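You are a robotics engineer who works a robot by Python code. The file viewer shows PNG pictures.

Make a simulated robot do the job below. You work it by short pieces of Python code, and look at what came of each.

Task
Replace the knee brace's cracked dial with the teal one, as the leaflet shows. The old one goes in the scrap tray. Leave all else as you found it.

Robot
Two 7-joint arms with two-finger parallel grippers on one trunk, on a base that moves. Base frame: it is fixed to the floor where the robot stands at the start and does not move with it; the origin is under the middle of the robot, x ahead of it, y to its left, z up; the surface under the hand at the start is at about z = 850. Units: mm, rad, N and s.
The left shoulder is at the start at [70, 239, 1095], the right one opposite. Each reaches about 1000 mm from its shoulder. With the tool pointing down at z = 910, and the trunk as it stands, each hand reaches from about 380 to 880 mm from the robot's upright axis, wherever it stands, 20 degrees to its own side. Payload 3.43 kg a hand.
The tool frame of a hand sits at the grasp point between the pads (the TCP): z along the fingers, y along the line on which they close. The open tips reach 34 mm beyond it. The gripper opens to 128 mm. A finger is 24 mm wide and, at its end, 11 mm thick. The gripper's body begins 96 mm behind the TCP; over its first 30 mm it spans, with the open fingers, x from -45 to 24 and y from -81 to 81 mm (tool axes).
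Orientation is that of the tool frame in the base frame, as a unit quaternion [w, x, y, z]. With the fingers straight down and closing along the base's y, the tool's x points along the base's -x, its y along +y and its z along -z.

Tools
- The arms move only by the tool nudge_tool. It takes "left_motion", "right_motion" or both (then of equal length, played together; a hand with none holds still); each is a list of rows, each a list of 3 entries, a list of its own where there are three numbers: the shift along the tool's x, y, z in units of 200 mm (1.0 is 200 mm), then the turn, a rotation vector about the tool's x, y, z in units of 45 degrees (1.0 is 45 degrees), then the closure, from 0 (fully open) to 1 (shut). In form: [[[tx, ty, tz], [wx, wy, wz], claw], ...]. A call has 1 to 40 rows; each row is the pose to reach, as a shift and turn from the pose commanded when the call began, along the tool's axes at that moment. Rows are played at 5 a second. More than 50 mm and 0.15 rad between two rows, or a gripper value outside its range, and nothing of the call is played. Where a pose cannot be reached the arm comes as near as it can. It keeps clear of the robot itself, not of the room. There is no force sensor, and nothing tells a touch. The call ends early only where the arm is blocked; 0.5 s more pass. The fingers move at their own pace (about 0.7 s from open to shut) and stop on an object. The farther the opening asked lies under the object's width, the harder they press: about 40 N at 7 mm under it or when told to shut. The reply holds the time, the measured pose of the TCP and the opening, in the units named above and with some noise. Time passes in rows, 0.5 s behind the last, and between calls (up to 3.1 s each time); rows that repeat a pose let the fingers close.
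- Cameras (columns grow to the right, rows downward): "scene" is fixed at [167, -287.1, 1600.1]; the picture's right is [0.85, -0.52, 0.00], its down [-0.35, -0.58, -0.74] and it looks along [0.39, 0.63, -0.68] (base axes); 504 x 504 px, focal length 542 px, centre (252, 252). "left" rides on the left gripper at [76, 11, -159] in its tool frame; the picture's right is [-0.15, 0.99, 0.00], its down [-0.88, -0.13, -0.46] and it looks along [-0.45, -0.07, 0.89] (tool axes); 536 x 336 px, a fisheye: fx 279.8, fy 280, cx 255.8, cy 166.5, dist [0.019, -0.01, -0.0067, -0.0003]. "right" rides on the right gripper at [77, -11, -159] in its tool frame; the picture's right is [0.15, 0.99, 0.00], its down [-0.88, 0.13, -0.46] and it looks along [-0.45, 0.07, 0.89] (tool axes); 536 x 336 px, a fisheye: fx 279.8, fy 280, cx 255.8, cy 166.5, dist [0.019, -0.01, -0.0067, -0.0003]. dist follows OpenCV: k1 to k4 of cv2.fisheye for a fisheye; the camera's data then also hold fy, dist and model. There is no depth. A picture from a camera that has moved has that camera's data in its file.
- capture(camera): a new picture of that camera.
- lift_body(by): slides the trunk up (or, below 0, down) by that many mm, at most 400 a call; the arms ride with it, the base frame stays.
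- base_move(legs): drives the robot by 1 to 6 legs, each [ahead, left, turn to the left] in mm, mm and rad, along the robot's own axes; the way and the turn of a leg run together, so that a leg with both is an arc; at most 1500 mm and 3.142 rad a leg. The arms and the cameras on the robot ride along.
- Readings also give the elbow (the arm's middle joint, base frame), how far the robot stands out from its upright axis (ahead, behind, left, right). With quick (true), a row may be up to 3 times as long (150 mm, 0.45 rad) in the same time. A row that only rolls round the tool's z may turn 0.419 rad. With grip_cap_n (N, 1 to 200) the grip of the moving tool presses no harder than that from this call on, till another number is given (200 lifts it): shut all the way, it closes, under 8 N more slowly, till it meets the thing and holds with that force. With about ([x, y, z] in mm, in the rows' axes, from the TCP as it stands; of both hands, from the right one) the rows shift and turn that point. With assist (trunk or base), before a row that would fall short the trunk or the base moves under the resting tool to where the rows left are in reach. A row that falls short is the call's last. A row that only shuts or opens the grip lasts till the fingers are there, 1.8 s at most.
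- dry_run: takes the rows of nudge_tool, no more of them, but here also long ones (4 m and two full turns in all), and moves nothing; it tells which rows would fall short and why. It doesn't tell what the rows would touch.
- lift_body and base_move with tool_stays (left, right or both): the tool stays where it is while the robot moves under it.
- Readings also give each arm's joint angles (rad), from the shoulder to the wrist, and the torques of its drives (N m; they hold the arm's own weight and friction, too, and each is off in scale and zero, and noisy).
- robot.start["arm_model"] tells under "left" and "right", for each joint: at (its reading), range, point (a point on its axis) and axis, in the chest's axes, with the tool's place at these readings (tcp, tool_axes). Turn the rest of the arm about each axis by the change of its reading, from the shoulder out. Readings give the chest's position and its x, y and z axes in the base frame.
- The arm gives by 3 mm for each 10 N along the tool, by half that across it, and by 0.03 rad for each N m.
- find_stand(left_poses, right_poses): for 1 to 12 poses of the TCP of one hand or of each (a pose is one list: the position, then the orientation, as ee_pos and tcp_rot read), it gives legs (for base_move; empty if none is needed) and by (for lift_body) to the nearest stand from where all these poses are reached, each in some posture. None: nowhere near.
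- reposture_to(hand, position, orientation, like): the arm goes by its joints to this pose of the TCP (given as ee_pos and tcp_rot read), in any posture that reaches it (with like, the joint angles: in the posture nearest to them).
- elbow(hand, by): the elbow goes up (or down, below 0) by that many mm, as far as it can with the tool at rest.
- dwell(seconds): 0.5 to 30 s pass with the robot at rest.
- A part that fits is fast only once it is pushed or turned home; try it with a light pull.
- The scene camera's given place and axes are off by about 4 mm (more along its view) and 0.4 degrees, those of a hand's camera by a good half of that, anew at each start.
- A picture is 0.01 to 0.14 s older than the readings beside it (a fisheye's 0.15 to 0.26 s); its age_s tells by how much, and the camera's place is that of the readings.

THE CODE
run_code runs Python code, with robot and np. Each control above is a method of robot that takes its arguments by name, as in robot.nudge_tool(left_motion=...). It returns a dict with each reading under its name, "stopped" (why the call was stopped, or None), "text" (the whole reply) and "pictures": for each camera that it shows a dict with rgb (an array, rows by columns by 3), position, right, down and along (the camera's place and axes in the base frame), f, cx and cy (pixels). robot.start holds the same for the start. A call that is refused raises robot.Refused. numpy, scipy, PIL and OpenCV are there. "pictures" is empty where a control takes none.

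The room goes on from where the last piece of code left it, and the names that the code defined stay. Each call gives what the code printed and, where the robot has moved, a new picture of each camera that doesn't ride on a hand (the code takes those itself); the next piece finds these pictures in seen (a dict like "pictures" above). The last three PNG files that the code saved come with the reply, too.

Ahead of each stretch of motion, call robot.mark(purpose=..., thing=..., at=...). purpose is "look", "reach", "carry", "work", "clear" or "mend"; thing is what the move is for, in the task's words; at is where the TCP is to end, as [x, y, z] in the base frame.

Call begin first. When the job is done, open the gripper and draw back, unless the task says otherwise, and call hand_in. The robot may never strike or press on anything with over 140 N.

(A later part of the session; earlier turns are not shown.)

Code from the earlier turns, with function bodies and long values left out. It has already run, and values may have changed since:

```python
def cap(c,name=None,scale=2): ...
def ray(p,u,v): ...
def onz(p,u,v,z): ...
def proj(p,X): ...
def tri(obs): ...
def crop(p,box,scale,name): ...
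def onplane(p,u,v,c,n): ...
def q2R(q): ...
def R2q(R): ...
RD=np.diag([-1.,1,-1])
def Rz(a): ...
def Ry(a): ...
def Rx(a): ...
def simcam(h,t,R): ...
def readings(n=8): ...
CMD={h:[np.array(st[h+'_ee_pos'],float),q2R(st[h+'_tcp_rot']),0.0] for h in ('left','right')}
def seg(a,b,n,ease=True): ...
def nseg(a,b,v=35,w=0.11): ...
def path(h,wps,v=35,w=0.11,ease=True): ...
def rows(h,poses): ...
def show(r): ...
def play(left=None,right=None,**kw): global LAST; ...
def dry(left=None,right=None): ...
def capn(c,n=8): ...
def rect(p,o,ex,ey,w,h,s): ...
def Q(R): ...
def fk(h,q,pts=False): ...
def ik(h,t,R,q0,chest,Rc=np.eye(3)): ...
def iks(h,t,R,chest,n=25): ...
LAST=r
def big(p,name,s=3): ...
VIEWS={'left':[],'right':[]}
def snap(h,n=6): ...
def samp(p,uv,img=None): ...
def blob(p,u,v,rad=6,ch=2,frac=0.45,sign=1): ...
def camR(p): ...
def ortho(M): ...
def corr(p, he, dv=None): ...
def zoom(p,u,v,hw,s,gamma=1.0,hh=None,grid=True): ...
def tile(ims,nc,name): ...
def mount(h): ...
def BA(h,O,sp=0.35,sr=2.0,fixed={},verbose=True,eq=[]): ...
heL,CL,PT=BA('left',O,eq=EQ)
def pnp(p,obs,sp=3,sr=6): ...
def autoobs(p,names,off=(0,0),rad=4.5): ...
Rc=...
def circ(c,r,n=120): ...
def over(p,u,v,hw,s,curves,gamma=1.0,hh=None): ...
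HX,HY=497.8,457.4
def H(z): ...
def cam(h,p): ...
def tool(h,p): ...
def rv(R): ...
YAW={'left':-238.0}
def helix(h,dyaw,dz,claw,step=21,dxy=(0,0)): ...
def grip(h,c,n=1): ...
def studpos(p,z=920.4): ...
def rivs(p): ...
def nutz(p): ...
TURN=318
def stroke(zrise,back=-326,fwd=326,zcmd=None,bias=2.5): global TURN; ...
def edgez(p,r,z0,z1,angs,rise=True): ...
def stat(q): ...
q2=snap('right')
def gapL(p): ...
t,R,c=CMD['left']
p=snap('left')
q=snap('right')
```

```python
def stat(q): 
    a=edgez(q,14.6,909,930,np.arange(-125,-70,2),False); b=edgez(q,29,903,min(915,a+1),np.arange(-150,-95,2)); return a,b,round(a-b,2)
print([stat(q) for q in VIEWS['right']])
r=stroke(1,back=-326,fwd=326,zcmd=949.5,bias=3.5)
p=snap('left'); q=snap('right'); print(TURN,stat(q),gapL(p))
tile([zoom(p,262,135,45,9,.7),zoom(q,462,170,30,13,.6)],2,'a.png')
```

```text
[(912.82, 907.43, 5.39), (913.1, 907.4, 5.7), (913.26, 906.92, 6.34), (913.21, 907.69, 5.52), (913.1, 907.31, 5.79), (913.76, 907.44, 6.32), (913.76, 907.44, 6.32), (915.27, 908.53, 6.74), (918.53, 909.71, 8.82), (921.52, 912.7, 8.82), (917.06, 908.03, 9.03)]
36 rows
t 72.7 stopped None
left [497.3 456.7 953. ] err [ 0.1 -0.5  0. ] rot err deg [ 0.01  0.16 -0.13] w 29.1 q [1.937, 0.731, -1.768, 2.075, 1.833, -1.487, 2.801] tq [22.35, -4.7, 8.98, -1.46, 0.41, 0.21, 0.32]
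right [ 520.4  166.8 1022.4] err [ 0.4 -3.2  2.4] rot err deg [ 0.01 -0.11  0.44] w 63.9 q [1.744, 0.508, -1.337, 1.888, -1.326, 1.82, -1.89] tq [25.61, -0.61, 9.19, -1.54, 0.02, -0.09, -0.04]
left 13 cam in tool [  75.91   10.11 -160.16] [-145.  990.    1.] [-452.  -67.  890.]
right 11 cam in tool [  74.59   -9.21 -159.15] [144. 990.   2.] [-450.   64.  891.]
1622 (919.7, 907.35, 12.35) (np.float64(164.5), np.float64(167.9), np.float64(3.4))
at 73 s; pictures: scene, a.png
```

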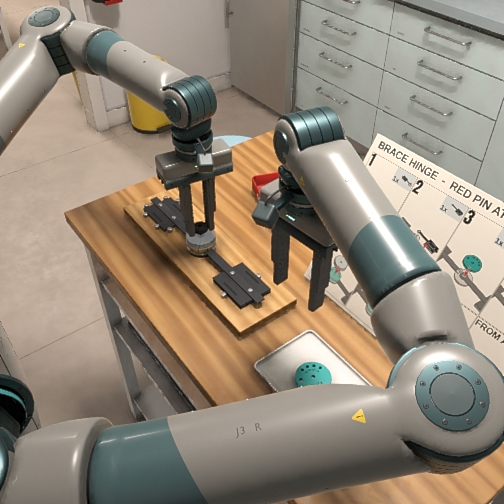

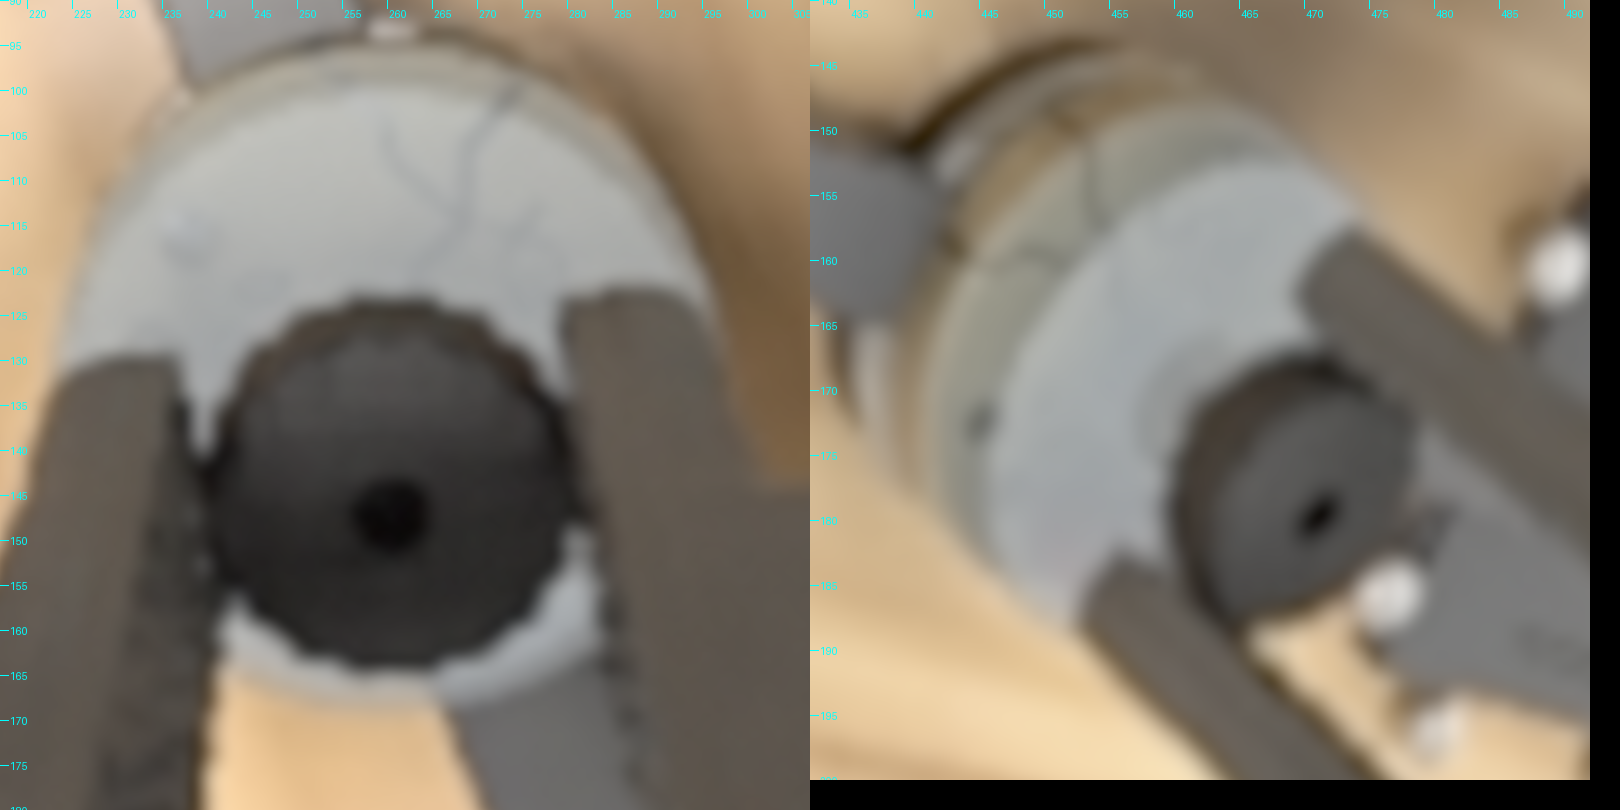

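```python
NUT_OFF=dict(cmd=[CMD['left'][0].copy(),CMD['left'][1].copy()],pic=p,yaw=YAW['left']); print(YAW)
from scipy.ndimage import gaussian_filter
def ortho_img(c,cx,cy,z,w,h,s=1.5):
    xs=(np.arange(int(w*s))+.5)/s-w/2; ys=(np.arange(int(h*s))+.5)/s-h/2
    X=np.stack(np.broadcast_arrays(cx-ys[:,None],cy-xs[None,:],z+0*xs[None,:]),-1)
    return samp(c,proj(c,X))
def sweep(cams,cx,cy,w,h,zs):
    out=[]
    for z in zs:
        I=[np.log(ortho_img(c,cx,cy,z,w,h)[...,1]+5) for c in cams]; I=[i-gaussian_filter(i,8) for i in I]; I=[(i-i.mean())/i.std() for i in I]
        out.append(np.mean([(I[a]*I[b]).mean() for a in range(len(I)) for b in range(a)]))
    out=np.array(out); return zs[out.argmax()],out.max().round(2)
zs=np.arange(838,875,.5)
for cx,cy in [(610,480),(615,540),(610,420),(390,470),(385,540)]:
    print(cx,cy,sweep([CL[0],CL[2]],cx,cy,70,50,zs),sweep([CL[1],CL[2]],cx,cy,70,50,zs),sweep([CL[0],CL[3]],cx,cy,70,50,zs))
for cx,cy in [(546,500),(545,410),(455,410)]:
    print('board',cx,cy,sweep([CL[0],CL[2]],cx,cy,50,24,zs))
print('board corners',[tri([(CL[0],a/3,b/3),(CL[2],c_/3,d/3)]) for a,b,c_,d in [(1195,31,222,391),(1222,292,229,81),(292,256,1229,581),(382,479,1342,317)]])
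print('table corner',onz(CL[2],132/3,541/3,850))
```

```text
{'left': 86.0}
610 480 (np.float64(852.0), np.float32(0.35)) (np.float64(850.0), np.float32(0.46)) (np.float64(854.0), np.float32(0.95))
615 540 (np.float64(870.0), np.float32(0.06)) (np.float64(874.5), np.float32(0.07)) (np.float64(855.0), np.float32(0.97))
610 420 (np.float64(852.0), np.float32(0.84)) (np.float64(838.0), np.float32(0.24)) (np.float64(851.0), np.float32(0.82))
390 470 (np.float64(851.0), np.float32(0.13)) (np.float64(848.5), np.float32(0.18)) (np.float64(851.0), np.float32(0.09))
385 540 (np.float64(851.0), np.float32(0.19)) (np.float64(848.5), np.float32(0.39)) (np.float64(850.0), np.float32(0.12))
board 546 500 (np.float64(869.0), np.float32(0.97))
board 545 410 (np.float64(871.5), np.float32(0.97))
board 455 410 (np.float64(872.0), np.float32(0.47))
board corners [(array([413.9 , 671.99, 865.05]), [array([0.8, 0.2]), array([0.9, 0.2])]), (array([540.72, 682.87, 863.77]), [array([0.2, 0.1]), array([0.2, 0.1])]), (array([456.03, 238.36, 874.35]), [array([-0.3,  0.2]), array([-0.4, -0.1])]), (array([578.65, 249.67, 873.43]), [array([-0.3,  0.3]), array([-0.5, -0. ])])]
table corner [304.02 747.77 850.  ]
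at 73 s; pictures: none, as the robot has not moved
```

```python
def spline(h,wps,v=30,w=0.12,nmin=3):
    """flowing path through waypoints (pos,yaw,claw) with tool down; rounded corners, eased ends"""
    t,R,c=CMD[h]; P=[np.r_[t,YAW[h],c]]+[np.r_[np.asarray(a,float),y,cl] for a,y,cl in wps]; P=np.array(P)
    L=np.maximum(np.linalg.norm(np.diff(P[:,:3],axis=0),axis=1)/v,np.abs(np.radians(np.diff(P[:,3])))/w); L=np.maximum(L,1.5)
    s=np.r_[0,np.cumsum(L)]
    from scipy.interpolate import PchipInterpolator
    F=PchipInterpolator(s,P,axis=0)
    n=max(nmin,int(np.ceil(s[-1]))+1)
    while True:
        wgt=np.ones(n); wgt[0]=.55; wgt[-1]=.4; ss=np.cumsum(wgt)/wgt.sum()*s[-1]; Q_=F(ss); D=np.diff(np.vstack([P[0],Q_]),axis=0)
        if np.linalg.norm(D[:,:3],axis=1).max()<47 and np.abs(np.radians(D[:,3])).max()<0.145: break
        n+=1
    y0=YAW[h]; YAW[h]=P[-1,3]
    return [[q[:3],Rz(q[3]-y0)@R,q[4]] for q in Q_]
t=CMD['left'][0]
NUTP=np.array([618,500,885.3])
robot.mark(purpose='carry',thing='nut',at=NUTP.tolist())
ps=spline('left',[(t+[0,0,12],86,1),(t+[0,0,28],84,1),([590,490,965],52,1),([618,500,915],42,1),([618,500,893],42,1),(NUTP,42,1)])
print(len(ps)); r=play(left=ps)
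p=snap('left'); q=snap('right'); big(p,'a.png'); tile([zoom(q,462,170,30,13,.6)],1,'b.png')
```

```text
14
t 75.8 stopped None
left [616.5 499.3 887.6] err [-1.5 -0.7  2.3] rot err deg [0.   0.   0.31] w 29.1 q [1.752, 0.695, -1.766, 1.695, 1.696, -1.471, 1.714] tq [23.81, -1.43, 7.59, -1.35, 0.4, 0.3, 0.36]
right [ 519.9  166.7 1022.7] err [-0.1 -3.3  2.7] rot err deg [ 0.01 -0.11  0.44] w 63.9 q [1.742, 0.51, -1.337, 1.892, -1.328, 1.819, -1.888] tq [25.3, -0.98, 8.47, -1.18, -0.06, -0.1, 0.0]
left 14 cam in tool [  74.53   10.37 -158.6 ] [-146.  989.    3.] [-450.  -69.  891.]
right 12 cam in tool [  74.73   -9.99 -158.55] [145. 989.   0.] [-452.   66.  889.]
at 76 s; pictures: scene, a.png, b.png
```

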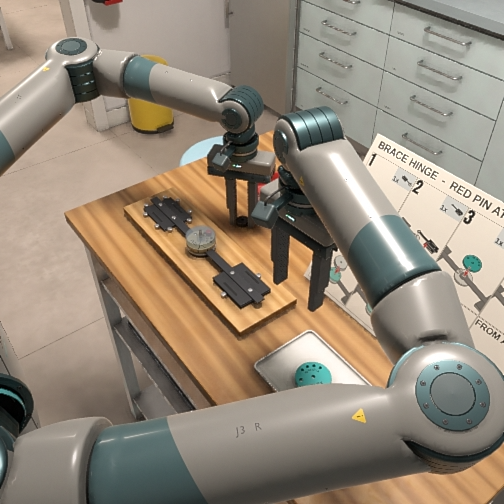

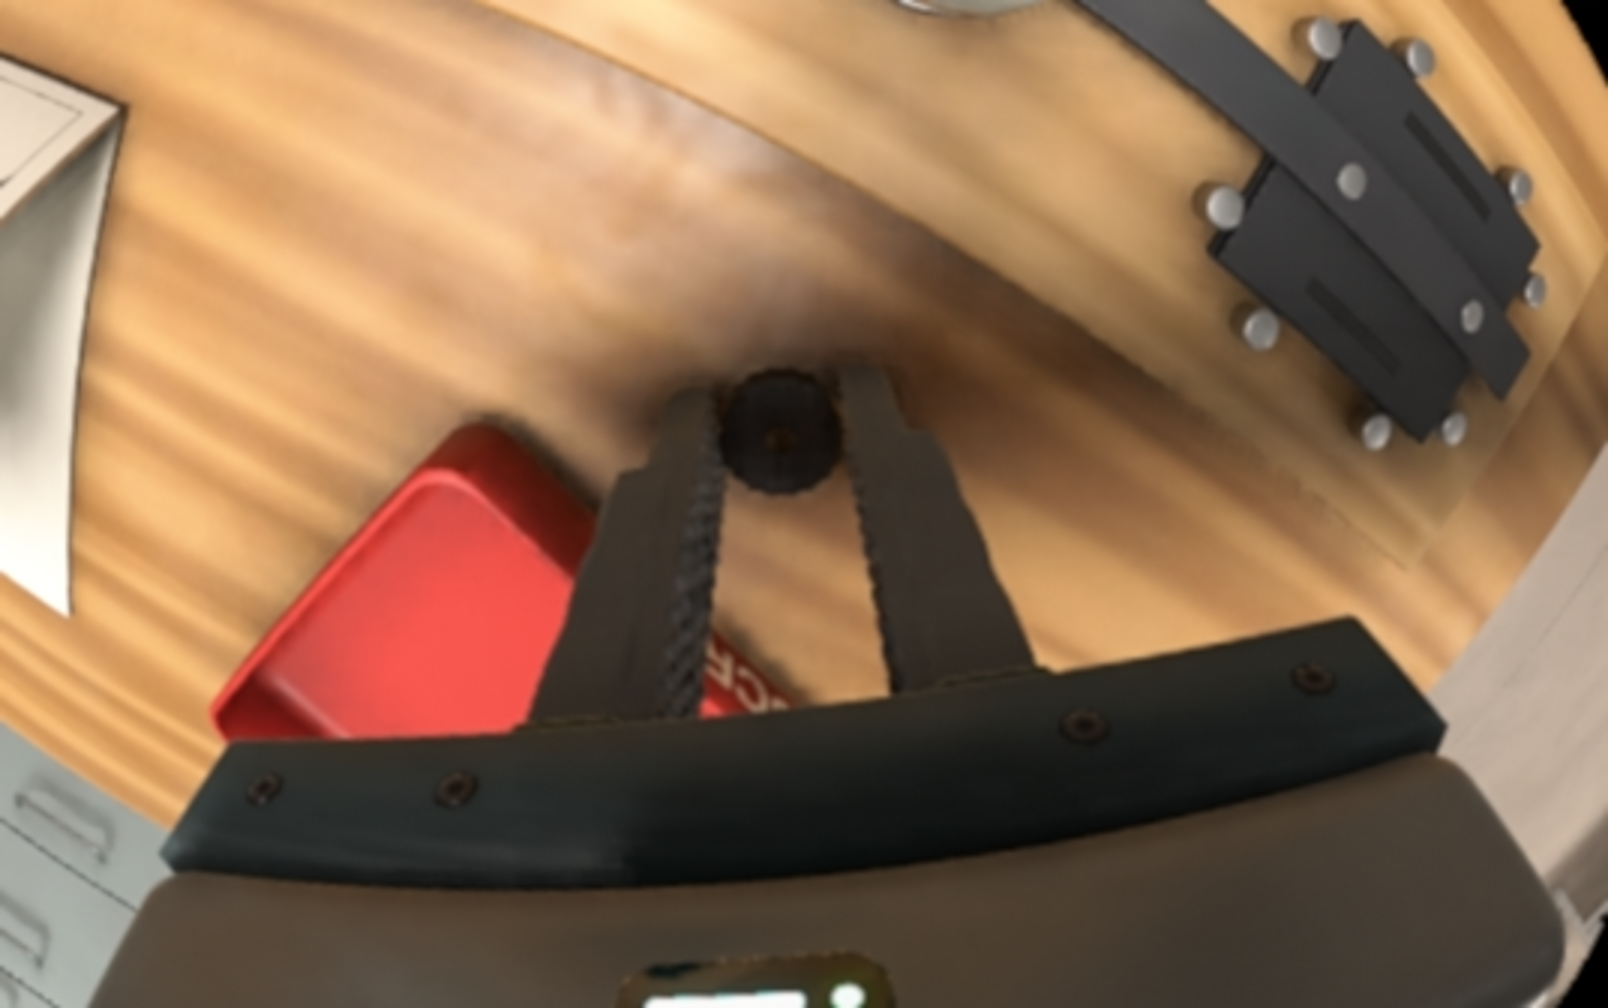

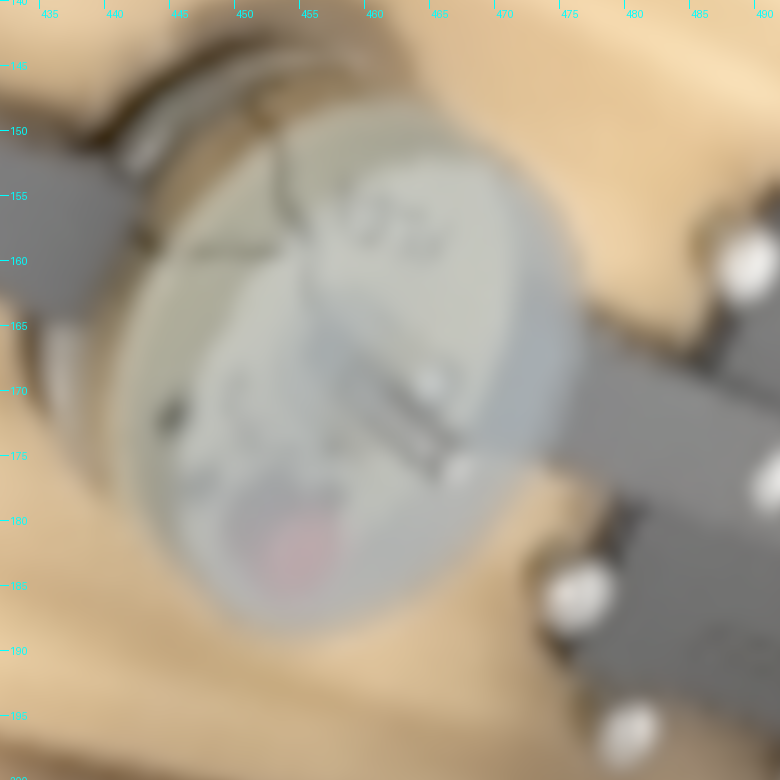

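```python
NUT_PARK=dict(cmd=[CMD['left'][0].copy(),CMD['left'][1].copy()],pic=p,yaw=42,read=LAST['left_ee_pos'])
t=CMD['left'][0]
robot.mark(purpose='clear',thing='nut',at=[617,499.5,910])
e=[t+[-1,-0.5,1.5],CMD['left'][1],0.66]
r=play(left=[e,e,e]); NUT_PARK['pic2']=snap('left')
robot.mark(purpose='reach',thing='cover',at=[497.8,457.4,932])
ps=spline('left',[([617,499.5,910],42,0.66),([600,493,965],32,0.55),([520,465,985],2,0.38),([497.5,457.2,968],-5,0.36)])
print(len(ps)); r=play(left=ps)
```

```text
t 76.6 stopped None
left [617.7 500.3 885. ] err [ 0.7  0.8 -1.8] rot err deg [-0.19  0.17 -0.16] w 43.0 q [1.751, 0.698, -1.766, 1.696, 1.696, -1.47, 1.705] tq [26.1, -1.57, 9.3, -0.38, 0.3, 0.07, 0.33]
right [ 520.2  166.8 1022.5] err [ 0.2 -3.2  2.5] rot err deg [ 0.01 -0.11  0.44] w 63.9 q [1.742, 0.508, -1.337, 1.892, -1.328, 1.819, -1.888] tq [26.23, -1.31, 9.41, -1.91, 0.01, -0.13, -0.05]
left 15 cam in tool [  77.73   12.1  -160.16] [-149.  989.    2.] [-452.  -70.  889.]
11
t 79.3 stopped None
left [498.6 458.6 966.7] err [ 1.1  1.4 -1.3] rot err deg [-0.22  0.24  0.19] w 81.1 q [1.871, 0.744, -1.639, 2.063, 1.829, -1.583, 1.225] tq [22.64, -3.4, 8.59, -1.79, 0.32, 0.18, 0.41]
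right [ 520.4  166.8 1022.4] err [ 0.4 -3.2  2.4] rot err deg [ 0.01 -0.11  0.44] w 63.9 q [1.745, 0.508, -1.335, 1.887, -1.325, 1.822, -1.89] tq [26.91, -1.61, 8.98, -1.16, -0.03, -0.08, 0.04]
at 79 s; pictures: scene
```

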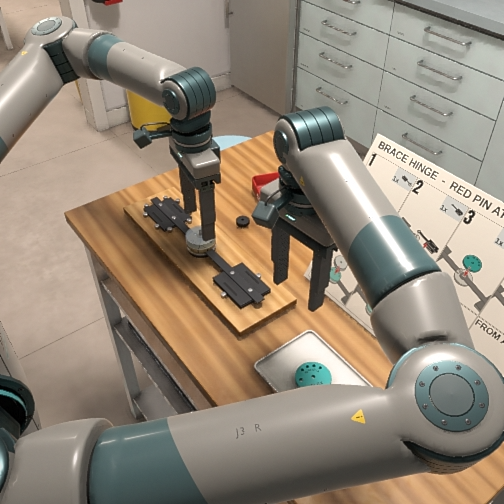

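```python
p=snap('left'); q=snap('right'); c=cam('left',p); t,R=tool('left',p); print(t); rivs(p); studpos(p)
big(p,'a.png'); tile([over(c,260,125,45,9,[circ(H(907.5),29),circ(H(895),29.5),circ(H(920.4),2.5)]),zoom(NUT_PARK['pic2'],260,140,45,9,.6)],2,'b.png')
```

```text
left 16 cam in tool [  77.22   10.54 -159.65] [-149.  989.   -0.] [-450.  -67.  890.]
right 13 cam in tool [  74.77   -9.68 -160.15] [147. 989.   0.] [-450.   67.  890.]
[497.53 457.89 967.32]
[('r1', array([ 0.38, -0.57,  0.  ])), ('r2', array([-0.24, -0.83,  0.  ])), ('r3', array([-0.49, -0.38,  0.  ])), ('r4', array([-0.74, -0.16,  0.  ]))]
tcp [497.53 457.89 967.32] uv [257.84 138.04] stud [500.06 455.4  920.4 ] d [  2.53  -2.5  -46.92]
at 79 s; pictures: a.png, b.png
```

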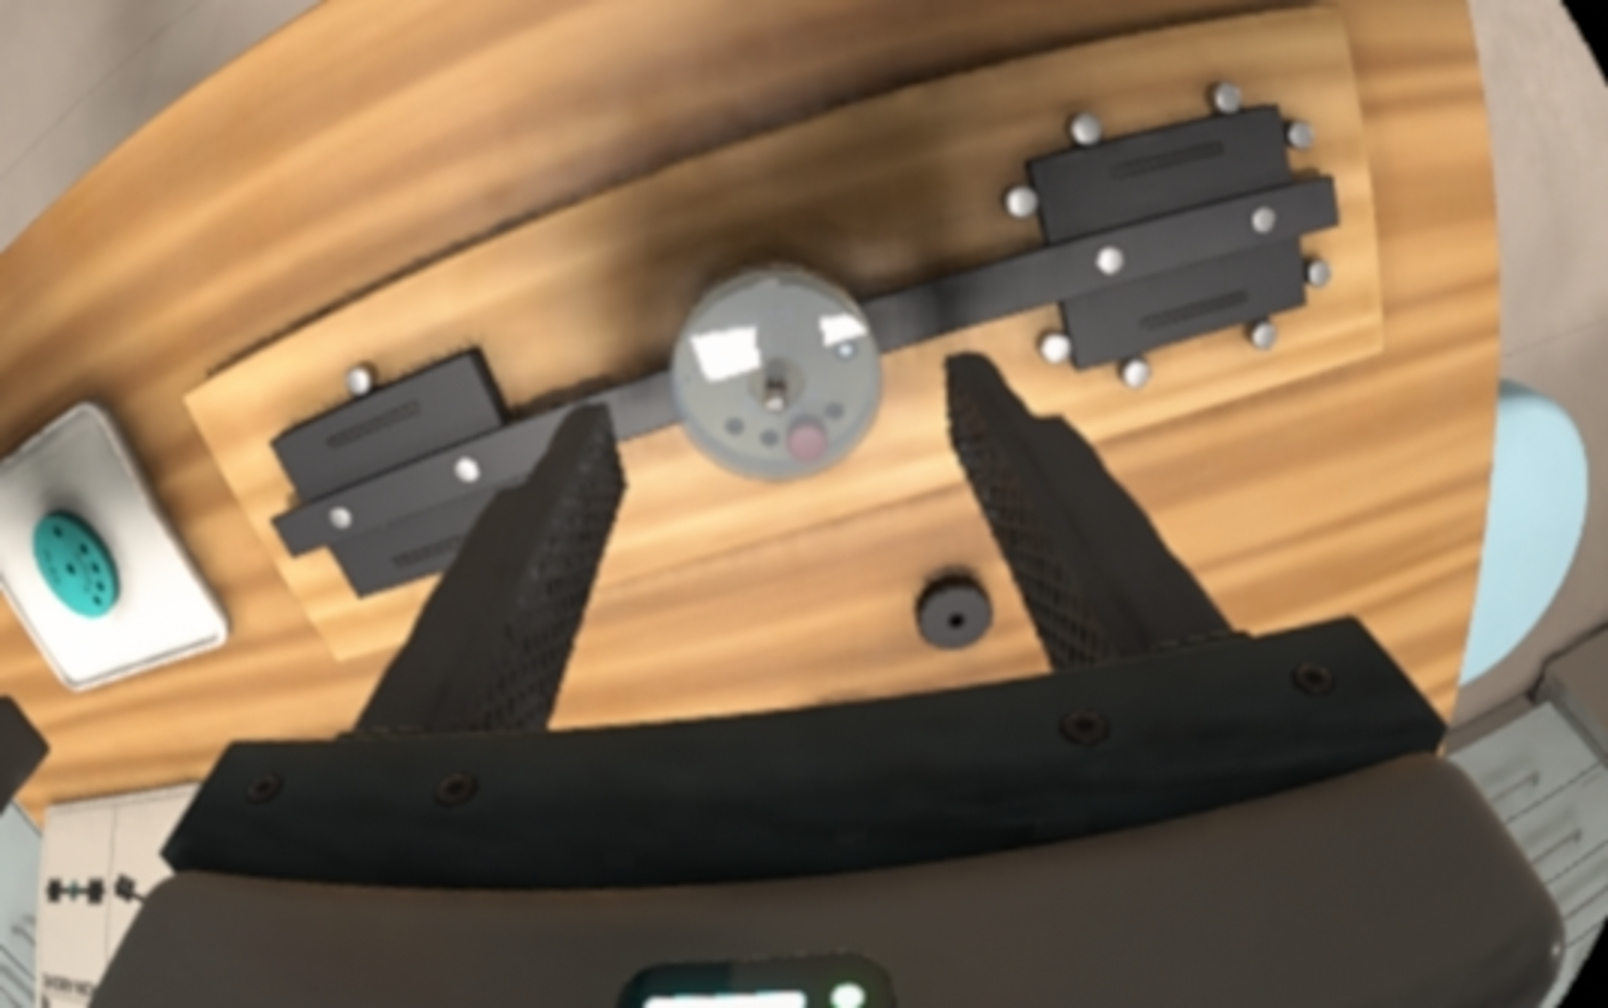

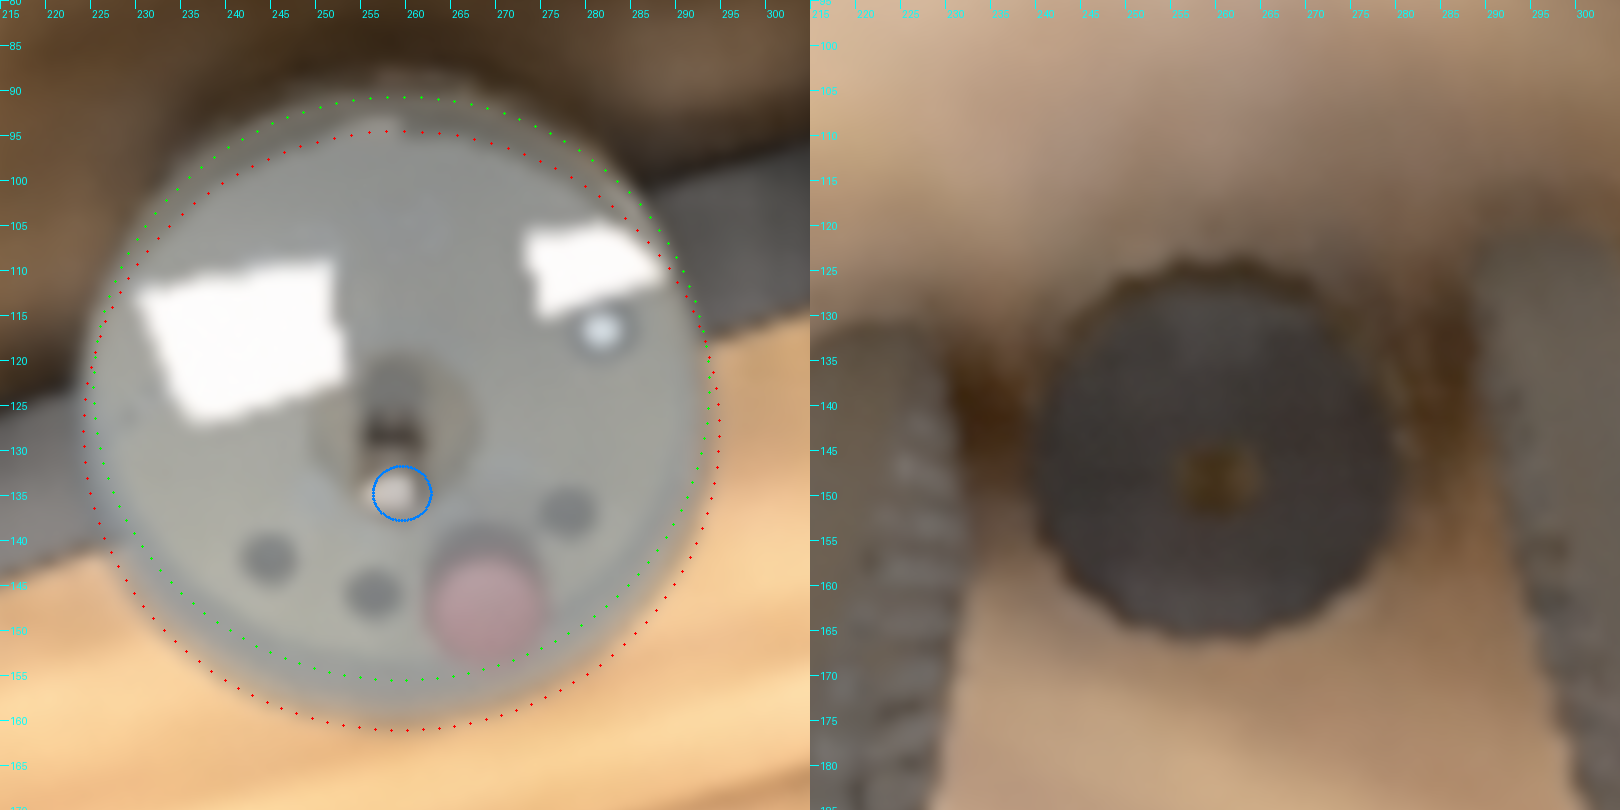

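```python
t=CMD['left'][0]
r=play(left=path('left',[([497.0,456.4,932.0],CMD['left'][1],0.45,5)]))
p=snap('left'); q=snap('right'); c=cam('left',p); t,R=tool('left',p); print(t); rivs(p)
tile([over(c,260,140,55,8,[circ(H(907.5),29),circ(H(895),29.5),circ(H(920.4),2.5)]),zoom(q,455,165,34,13,.7)],2,'b.png')
```

```text
t 80.8 stopped None
left [499.2 458.6 932.8] err [2.2 2.2 0.8] rot err deg [-0.46  0.02  0.07] w 70.6 q [1.813, 0.749, -1.662, 2.086, 1.759, -1.543, 1.237] tq [22.08, -2.58, 8.1, -1.26, 0.31, 0.07, 0.35]
right [ 520.5  166.8 1022.4] err [ 0.5 -3.2  2.4] rot err deg [ 0.01 -0.11  0.44] w 63.9 q [1.745, 0.508, -1.335, 1.887, -1.325, 1.822, -1.89] tq [26.01, -0.65, 10.42, -2.25, 0.13, -0.02, -0.19]
left 17 cam in tool [  76.79    9.88 -157.81] [-146.  989.    0.] [-450.  -67.  890.]
right 14 cam in tool [  74.87   -9.66 -160.05] [147. 989.   0.] [-450.   67.  890.]
[498.5  457.31 931.57]
[('r1', array([-1.14,  2.08,  0.  ])), ('r2', array([-1.49,  1.35,  0.  ])), ('r3', array([-0.86, -1.21,  0.  ])), ('r4', array([-0.93, -1.79,  0.  ]))]
at 81 s; pictures: scene, b.png
```

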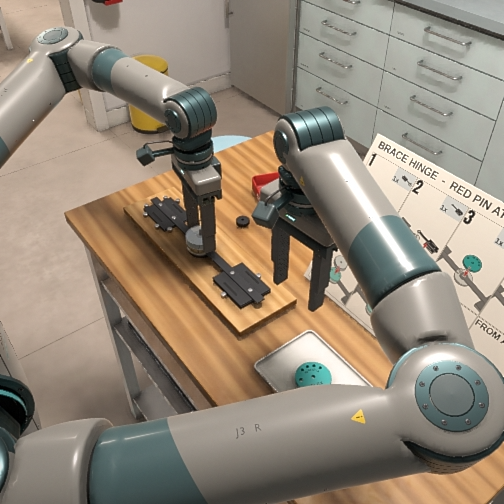

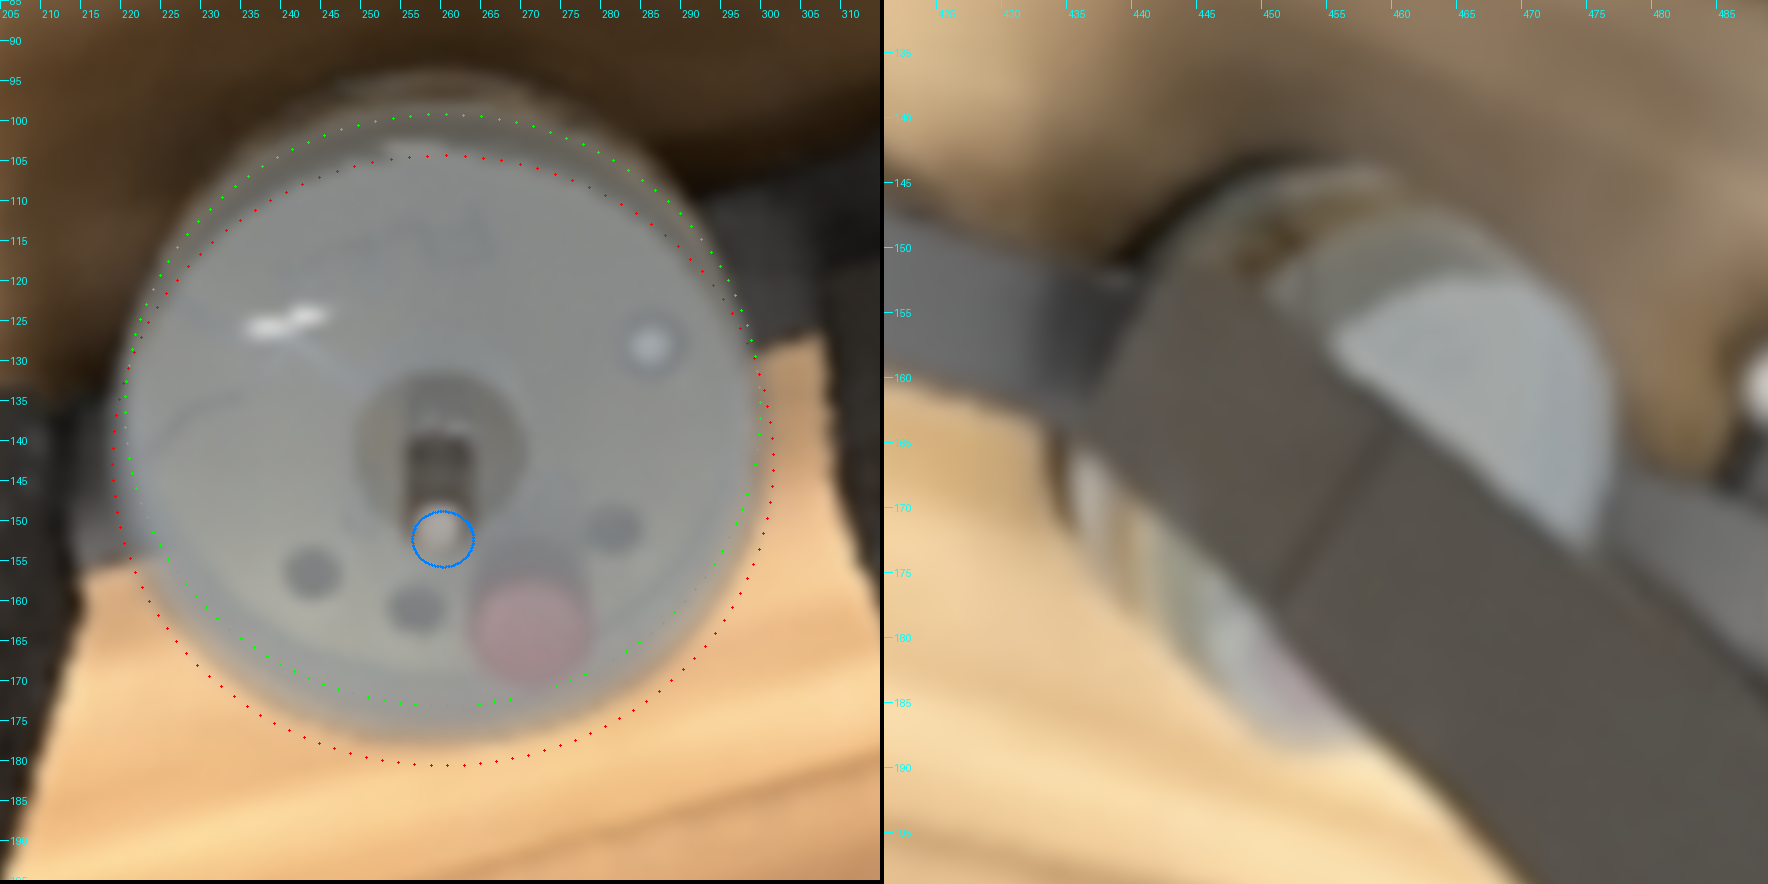

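```python
t,R,_=CMD['left']; t1=t+[-1.5,-1.0,-1.0]
r=play(left=[[t1,R,0.47],[t1,R,0.49],[t1,R,1.0]]+[[t1,R,1.0]]*3,grip_cap_n=20)
COV_ON=dict(cmd=[t1.copy(),R.copy()],pic=snap('left'),read=LAST['left_ee_pos'],yaw=-5)
robot.mark(purpose='carry',thing='cover',at=[612,600,888])
r=play(left=path('left',[(t1+[0.5,0.5,34],R,1.0,7)]))
p=snap('left'); q=snap('right'); COV_ON['pic_up']=p
tile([zoom(COV_ON['pic'],260,135,55,8),zoom(p,260,135,55,8),zoom(q,465,170,34,13,.7)],2,'b.png')
```

```text
t 82.7 stopped None
left [496.7 456.6 931. ] err [1.2 1.2 0. ] rot err deg [ 0.11 -0.    0.19] w 57.4 q [1.813, 0.744, -1.663, 2.093, 1.756, -1.545, 1.248] tq [22.87, -3.54, 9.51, -0.86, 0.21, 0.5, 0.32]
right [ 520.3  167.  1022.5] err [ 0.3 -3.   2.5] rot err deg [ 0.01 -0.11  0.44] w 63.9 q [1.745, 0.508, -1.335, 1.887, -1.325, 1.822, -1.89] tq [25.81, -0.93, 9.8, -0.91, -0.19, -0.11, -0.05]
left 18 cam in tool [  77.41   11.36 -159.67] [-149.  989.    0.] [-452.  -68.  889.]
t 84.5 stopped None
left [498.2 457.5 963.2] err [ 2.2  1.6 -1.8] rot err deg [-0.   -0.11  0.07] w 57.4 q [1.862, 0.742, -1.642, 2.07, 1.813, -1.578, 1.23] tq [22.89, -2.6, 9.23, -2.39, 0.47, -0.08, 0.31]
right [ 520.3  166.7 1022.3] err [ 0.3 -3.3  2.3] rot err deg [ 0.01 -0.11  0.44] w 63.9 q [1.742, 0.508, -1.337, 1.89, -1.328, 1.82, -1.89] tq [25.65, 0.14, 9.77, -1.63, 0.07, 0.01, 0.06]
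left 19 cam in tool [  76.12   11.19 -159.15] [-145.  989.    2.] [-449.  -68.  891.]
right 15 cam in tool [  74.68   -9.7  -160.15] [147. 989.   0.] [-450.   67.  890.]
at 85 s; pictures: scene, b.png
```

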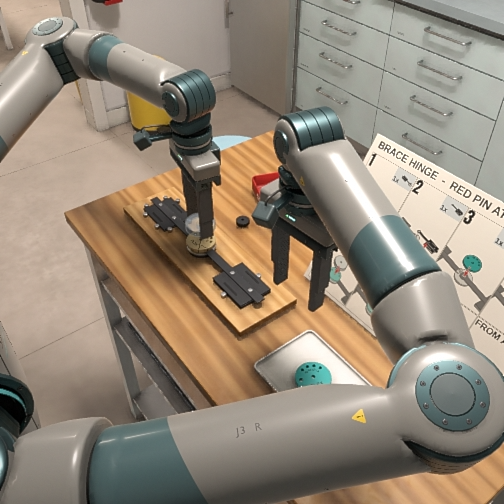

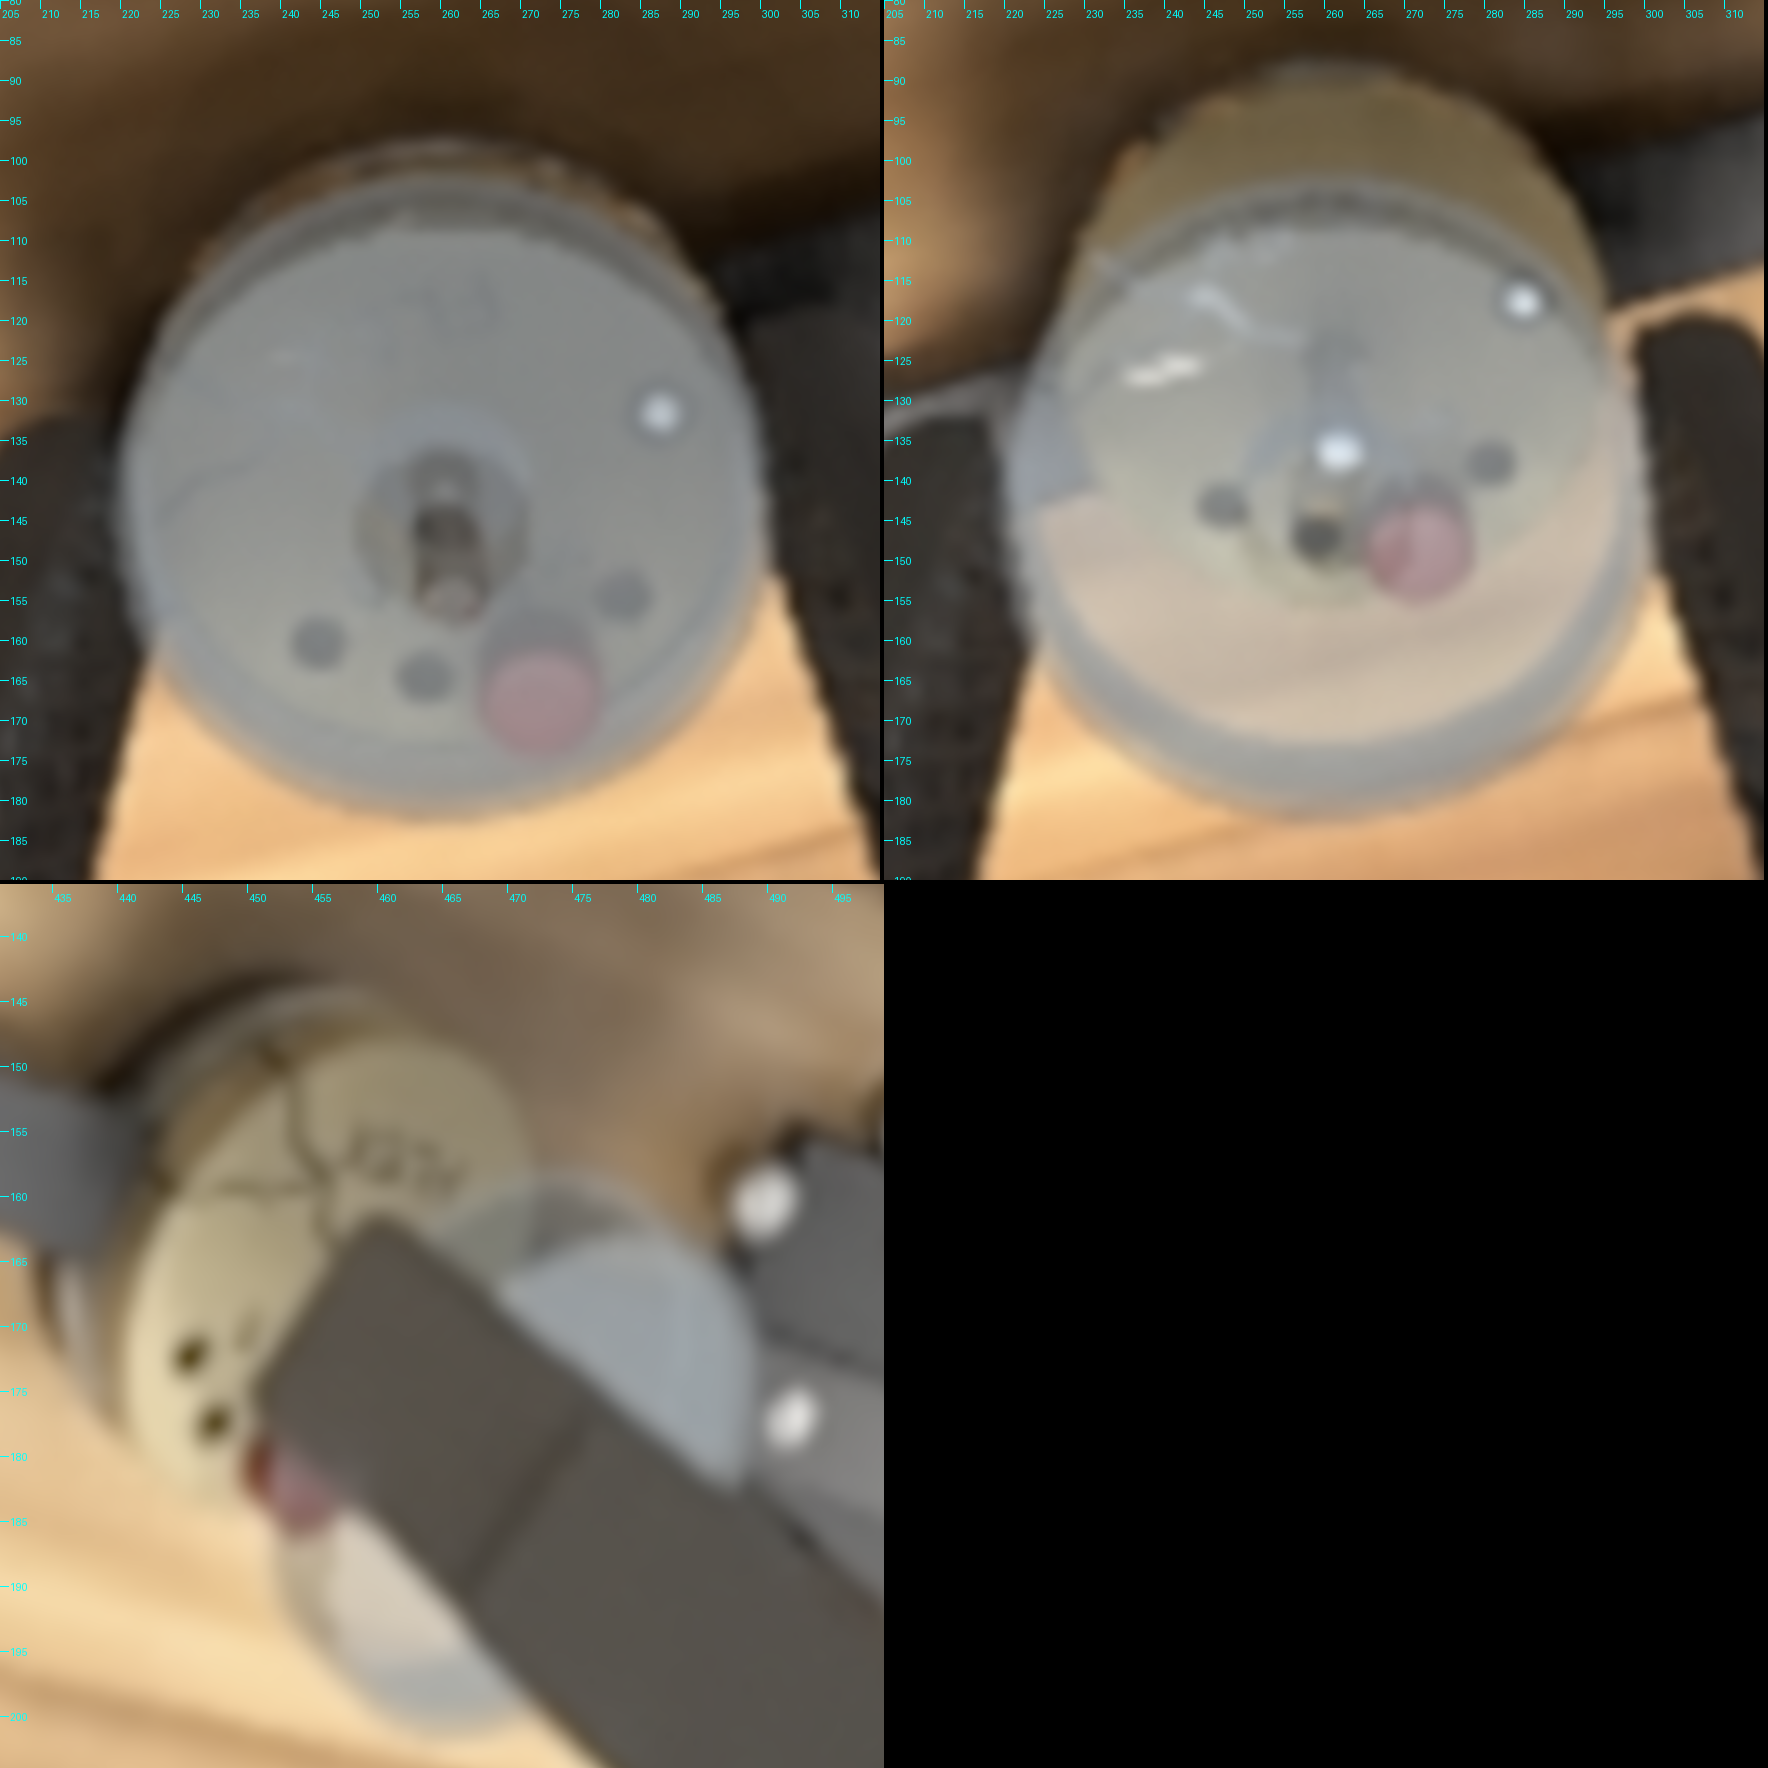

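```python
t=CMD['left'][0]
COVP=np.array([620,605,885.0])
ps=spline('left',[([520,485,975],-10,1),([605,588,955],-36,1),([620,605,910],-40,1),([620,605,893],-40,1),(COVP,-40,1)])
print(len(ps)); r=play(left=ps)
p=snap('left'); q=snap('right'); big(p,'a.png'); tile([zoom(q,458,165,30,14,.8)],1,'b.png')
```

```text
12
t 87.1 stopped None
left [619.7 605.4 886.6] err [-0.3  0.4  1.6] rot err deg [-0.18  0.19 -0.13] w 57.4 q [1.693, 0.873, -1.676, 1.656, 1.648, -1.55, 0.075] tq [21.28, -2.41, 8.69, -1.26, 0.07, 0.11, 0.44]
right [ 520.4  167.2 1022.4] err [ 0.4 -2.8  2.4] rot err deg [ 0.01 -0.11  0.44] w 63.9 q [1.744, 0.508, -1.337, 1.89, -1.326, 1.82, -1.888] tq [25.2, -1.21, 10.24, -1.79, 0.12, -0.11, -0.17]
left 20 cam in tool [  77.39    9.85 -159.51] [-147.  989.   -2.] [-453.  -65.  889.]
right 16 cam in tool [  74.87   -9.66 -160.15] [147. 989.   0.] [-450.   67.  890.]
at 87 s; pictures: scene, a.png, b.png
```

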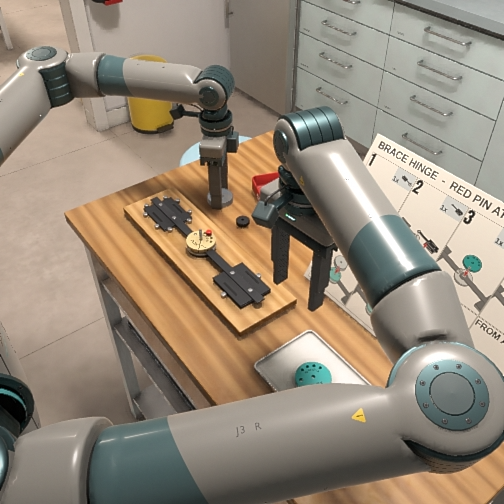

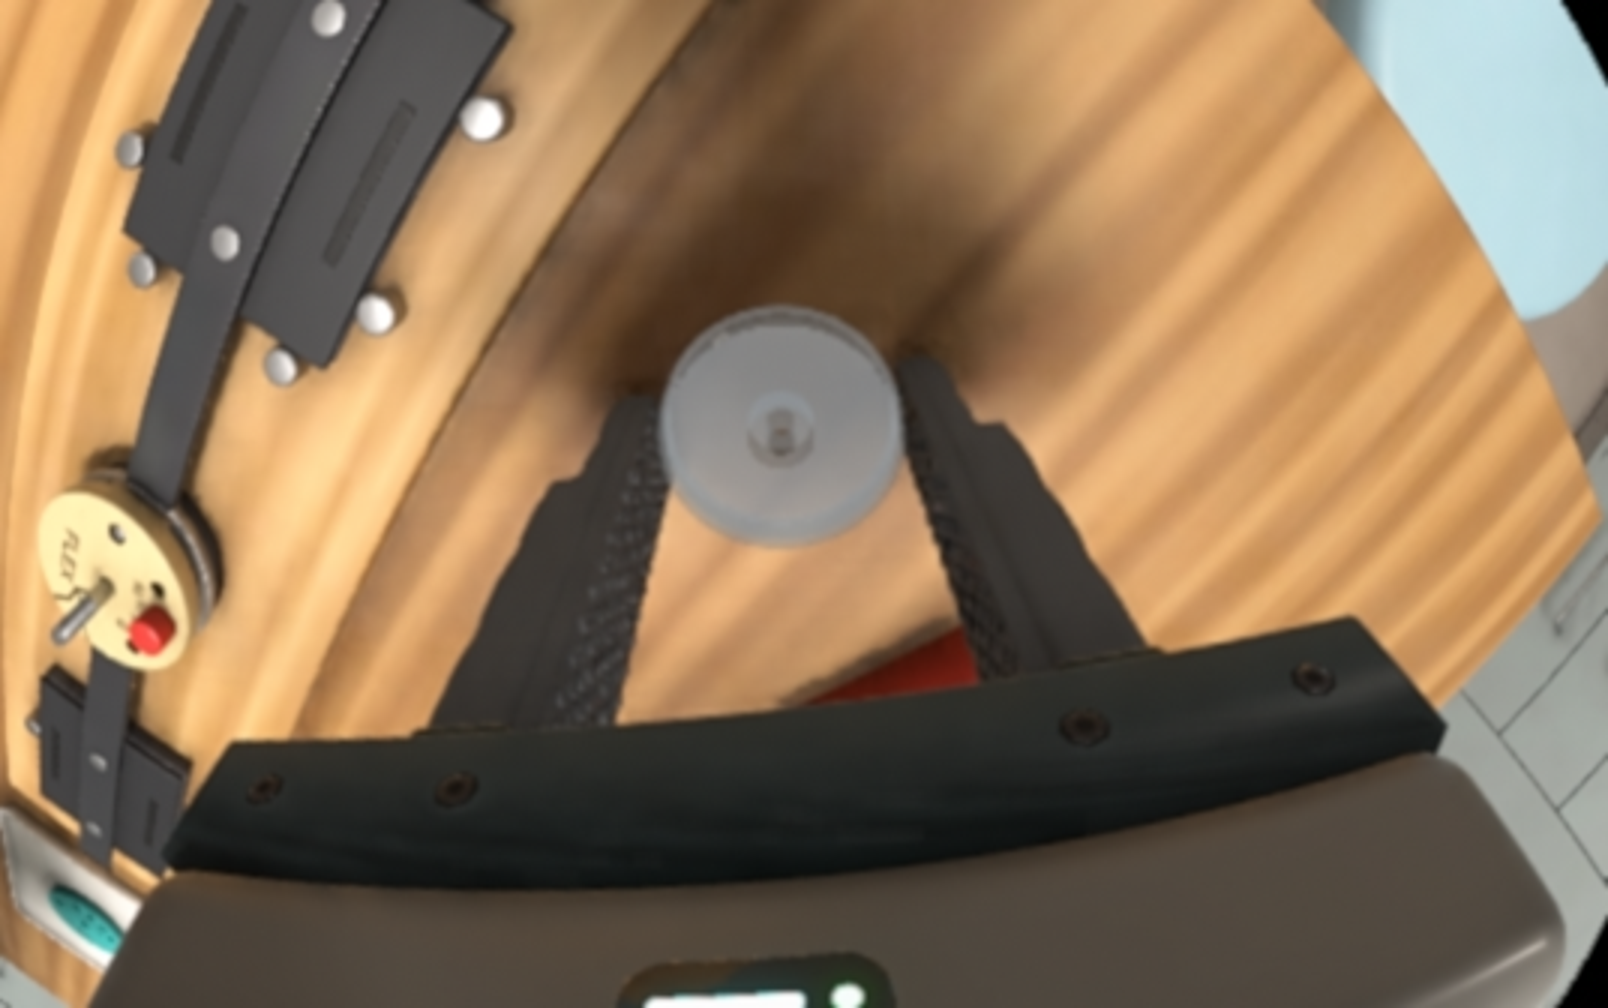

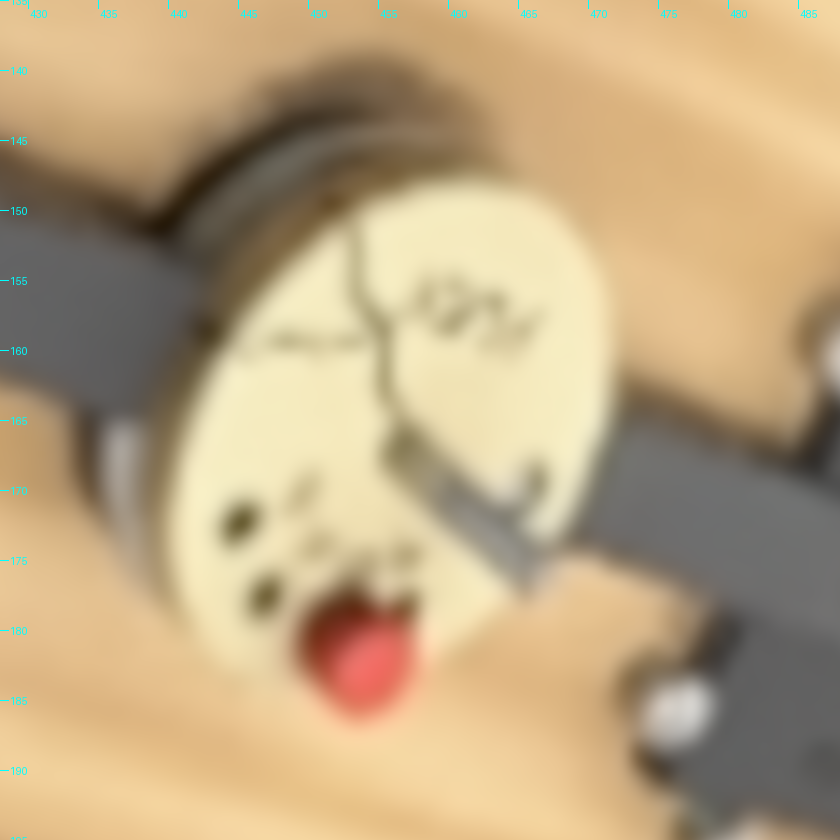

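```python
COV_PARK=dict(cmd=[CMD['left'][0].copy(),CMD['left'][1].copy()],pic=p,yaw=-40,read=LAST['left_ee_pos'])
t,R,_=CMD['left']
robot.mark(purpose='clear',thing='cover',at=[545,700,975])
e=[t+[0,0,1.0],R,0.42]
r=play(left=[e,e,e],grip_cap_n=200); COV_PARK['pic2']=snap('left')
CMD['right']=[np.array([520.3,166.9,1022.4]),Rz(10.4)@RD,0.5]; YAW['right']=10.4
robot.mark(purpose='reach',thing='red pin',at=[519.2,461.2,931])
pl=spline('left',[([620,605,915],-40,0.42),([605,630,960],-34,0.42),([545,700,975],-20,0.42)])
pr=spline('right',[([520,260,1012],10.4,0.6),([519.5,430,990],10.4,0.78),([519.2,461.2,968],10.4,0.8)],v=27)
print(len(pl),len(pr)); dry(left=pl+[pl[-1]]*(len(pr)-len(pl)),right=pr)
r=play(left=pl,right=pr)
```

```text
t 88.1 stopped None
left [619.8 605.6 885.4] err [-0.2  0.6 -0.6] rot err deg [-0.18  0.19 -0.13] w 74.5 q [1.689, 0.873, -1.676, 1.655, 1.646, -1.548, 0.073] tq [24.75, -2.96, 8.99, -0.93, 0.42, -0.06, 0.3]
right [ 520.4  167.2 1022.5] err [ 0.4 -2.8  2.5] rot err deg [ 0.01 -0.11  0.44] w 63.9 q [1.744, 0.508, -1.337, 1.89, -1.326, 1.82, -1.888] tq [25.96, -1.45, 9.51, -1.18, 0.23, -0.06, 0.02]
left 21 cam in tool [  74.51   10.32 -158.11] [-145.  989.   -2.] [-452.  -65.  889.]
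8 13
every row is in reach
t 91.2 stopped None
left [546.2 698.6 973.2] err [ 1.2 -1.4 -1.8] rot err deg [-0.38 -0.17 -0.04] w 74.5 q [1.862, 1.117, -1.641, 1.787, 1.737, -1.724, 0.325] tq [18.67, -5.85, 8.83, -0.89, 0.37, 0.02, 0.31]
right [521.  461.4 966.5] err [ 1.8  0.2 -1.5] rot err deg [-0.32 -0.26 -0.19] w 25.9 q [1.754, -0.147, -1.497, 1.356, -1.408, 1.653, -1.801] tq [28.07, 2.27, 9.2, -0.44, -0.05, -0.28, 0.08]
at 91 s; pictures: scene
```

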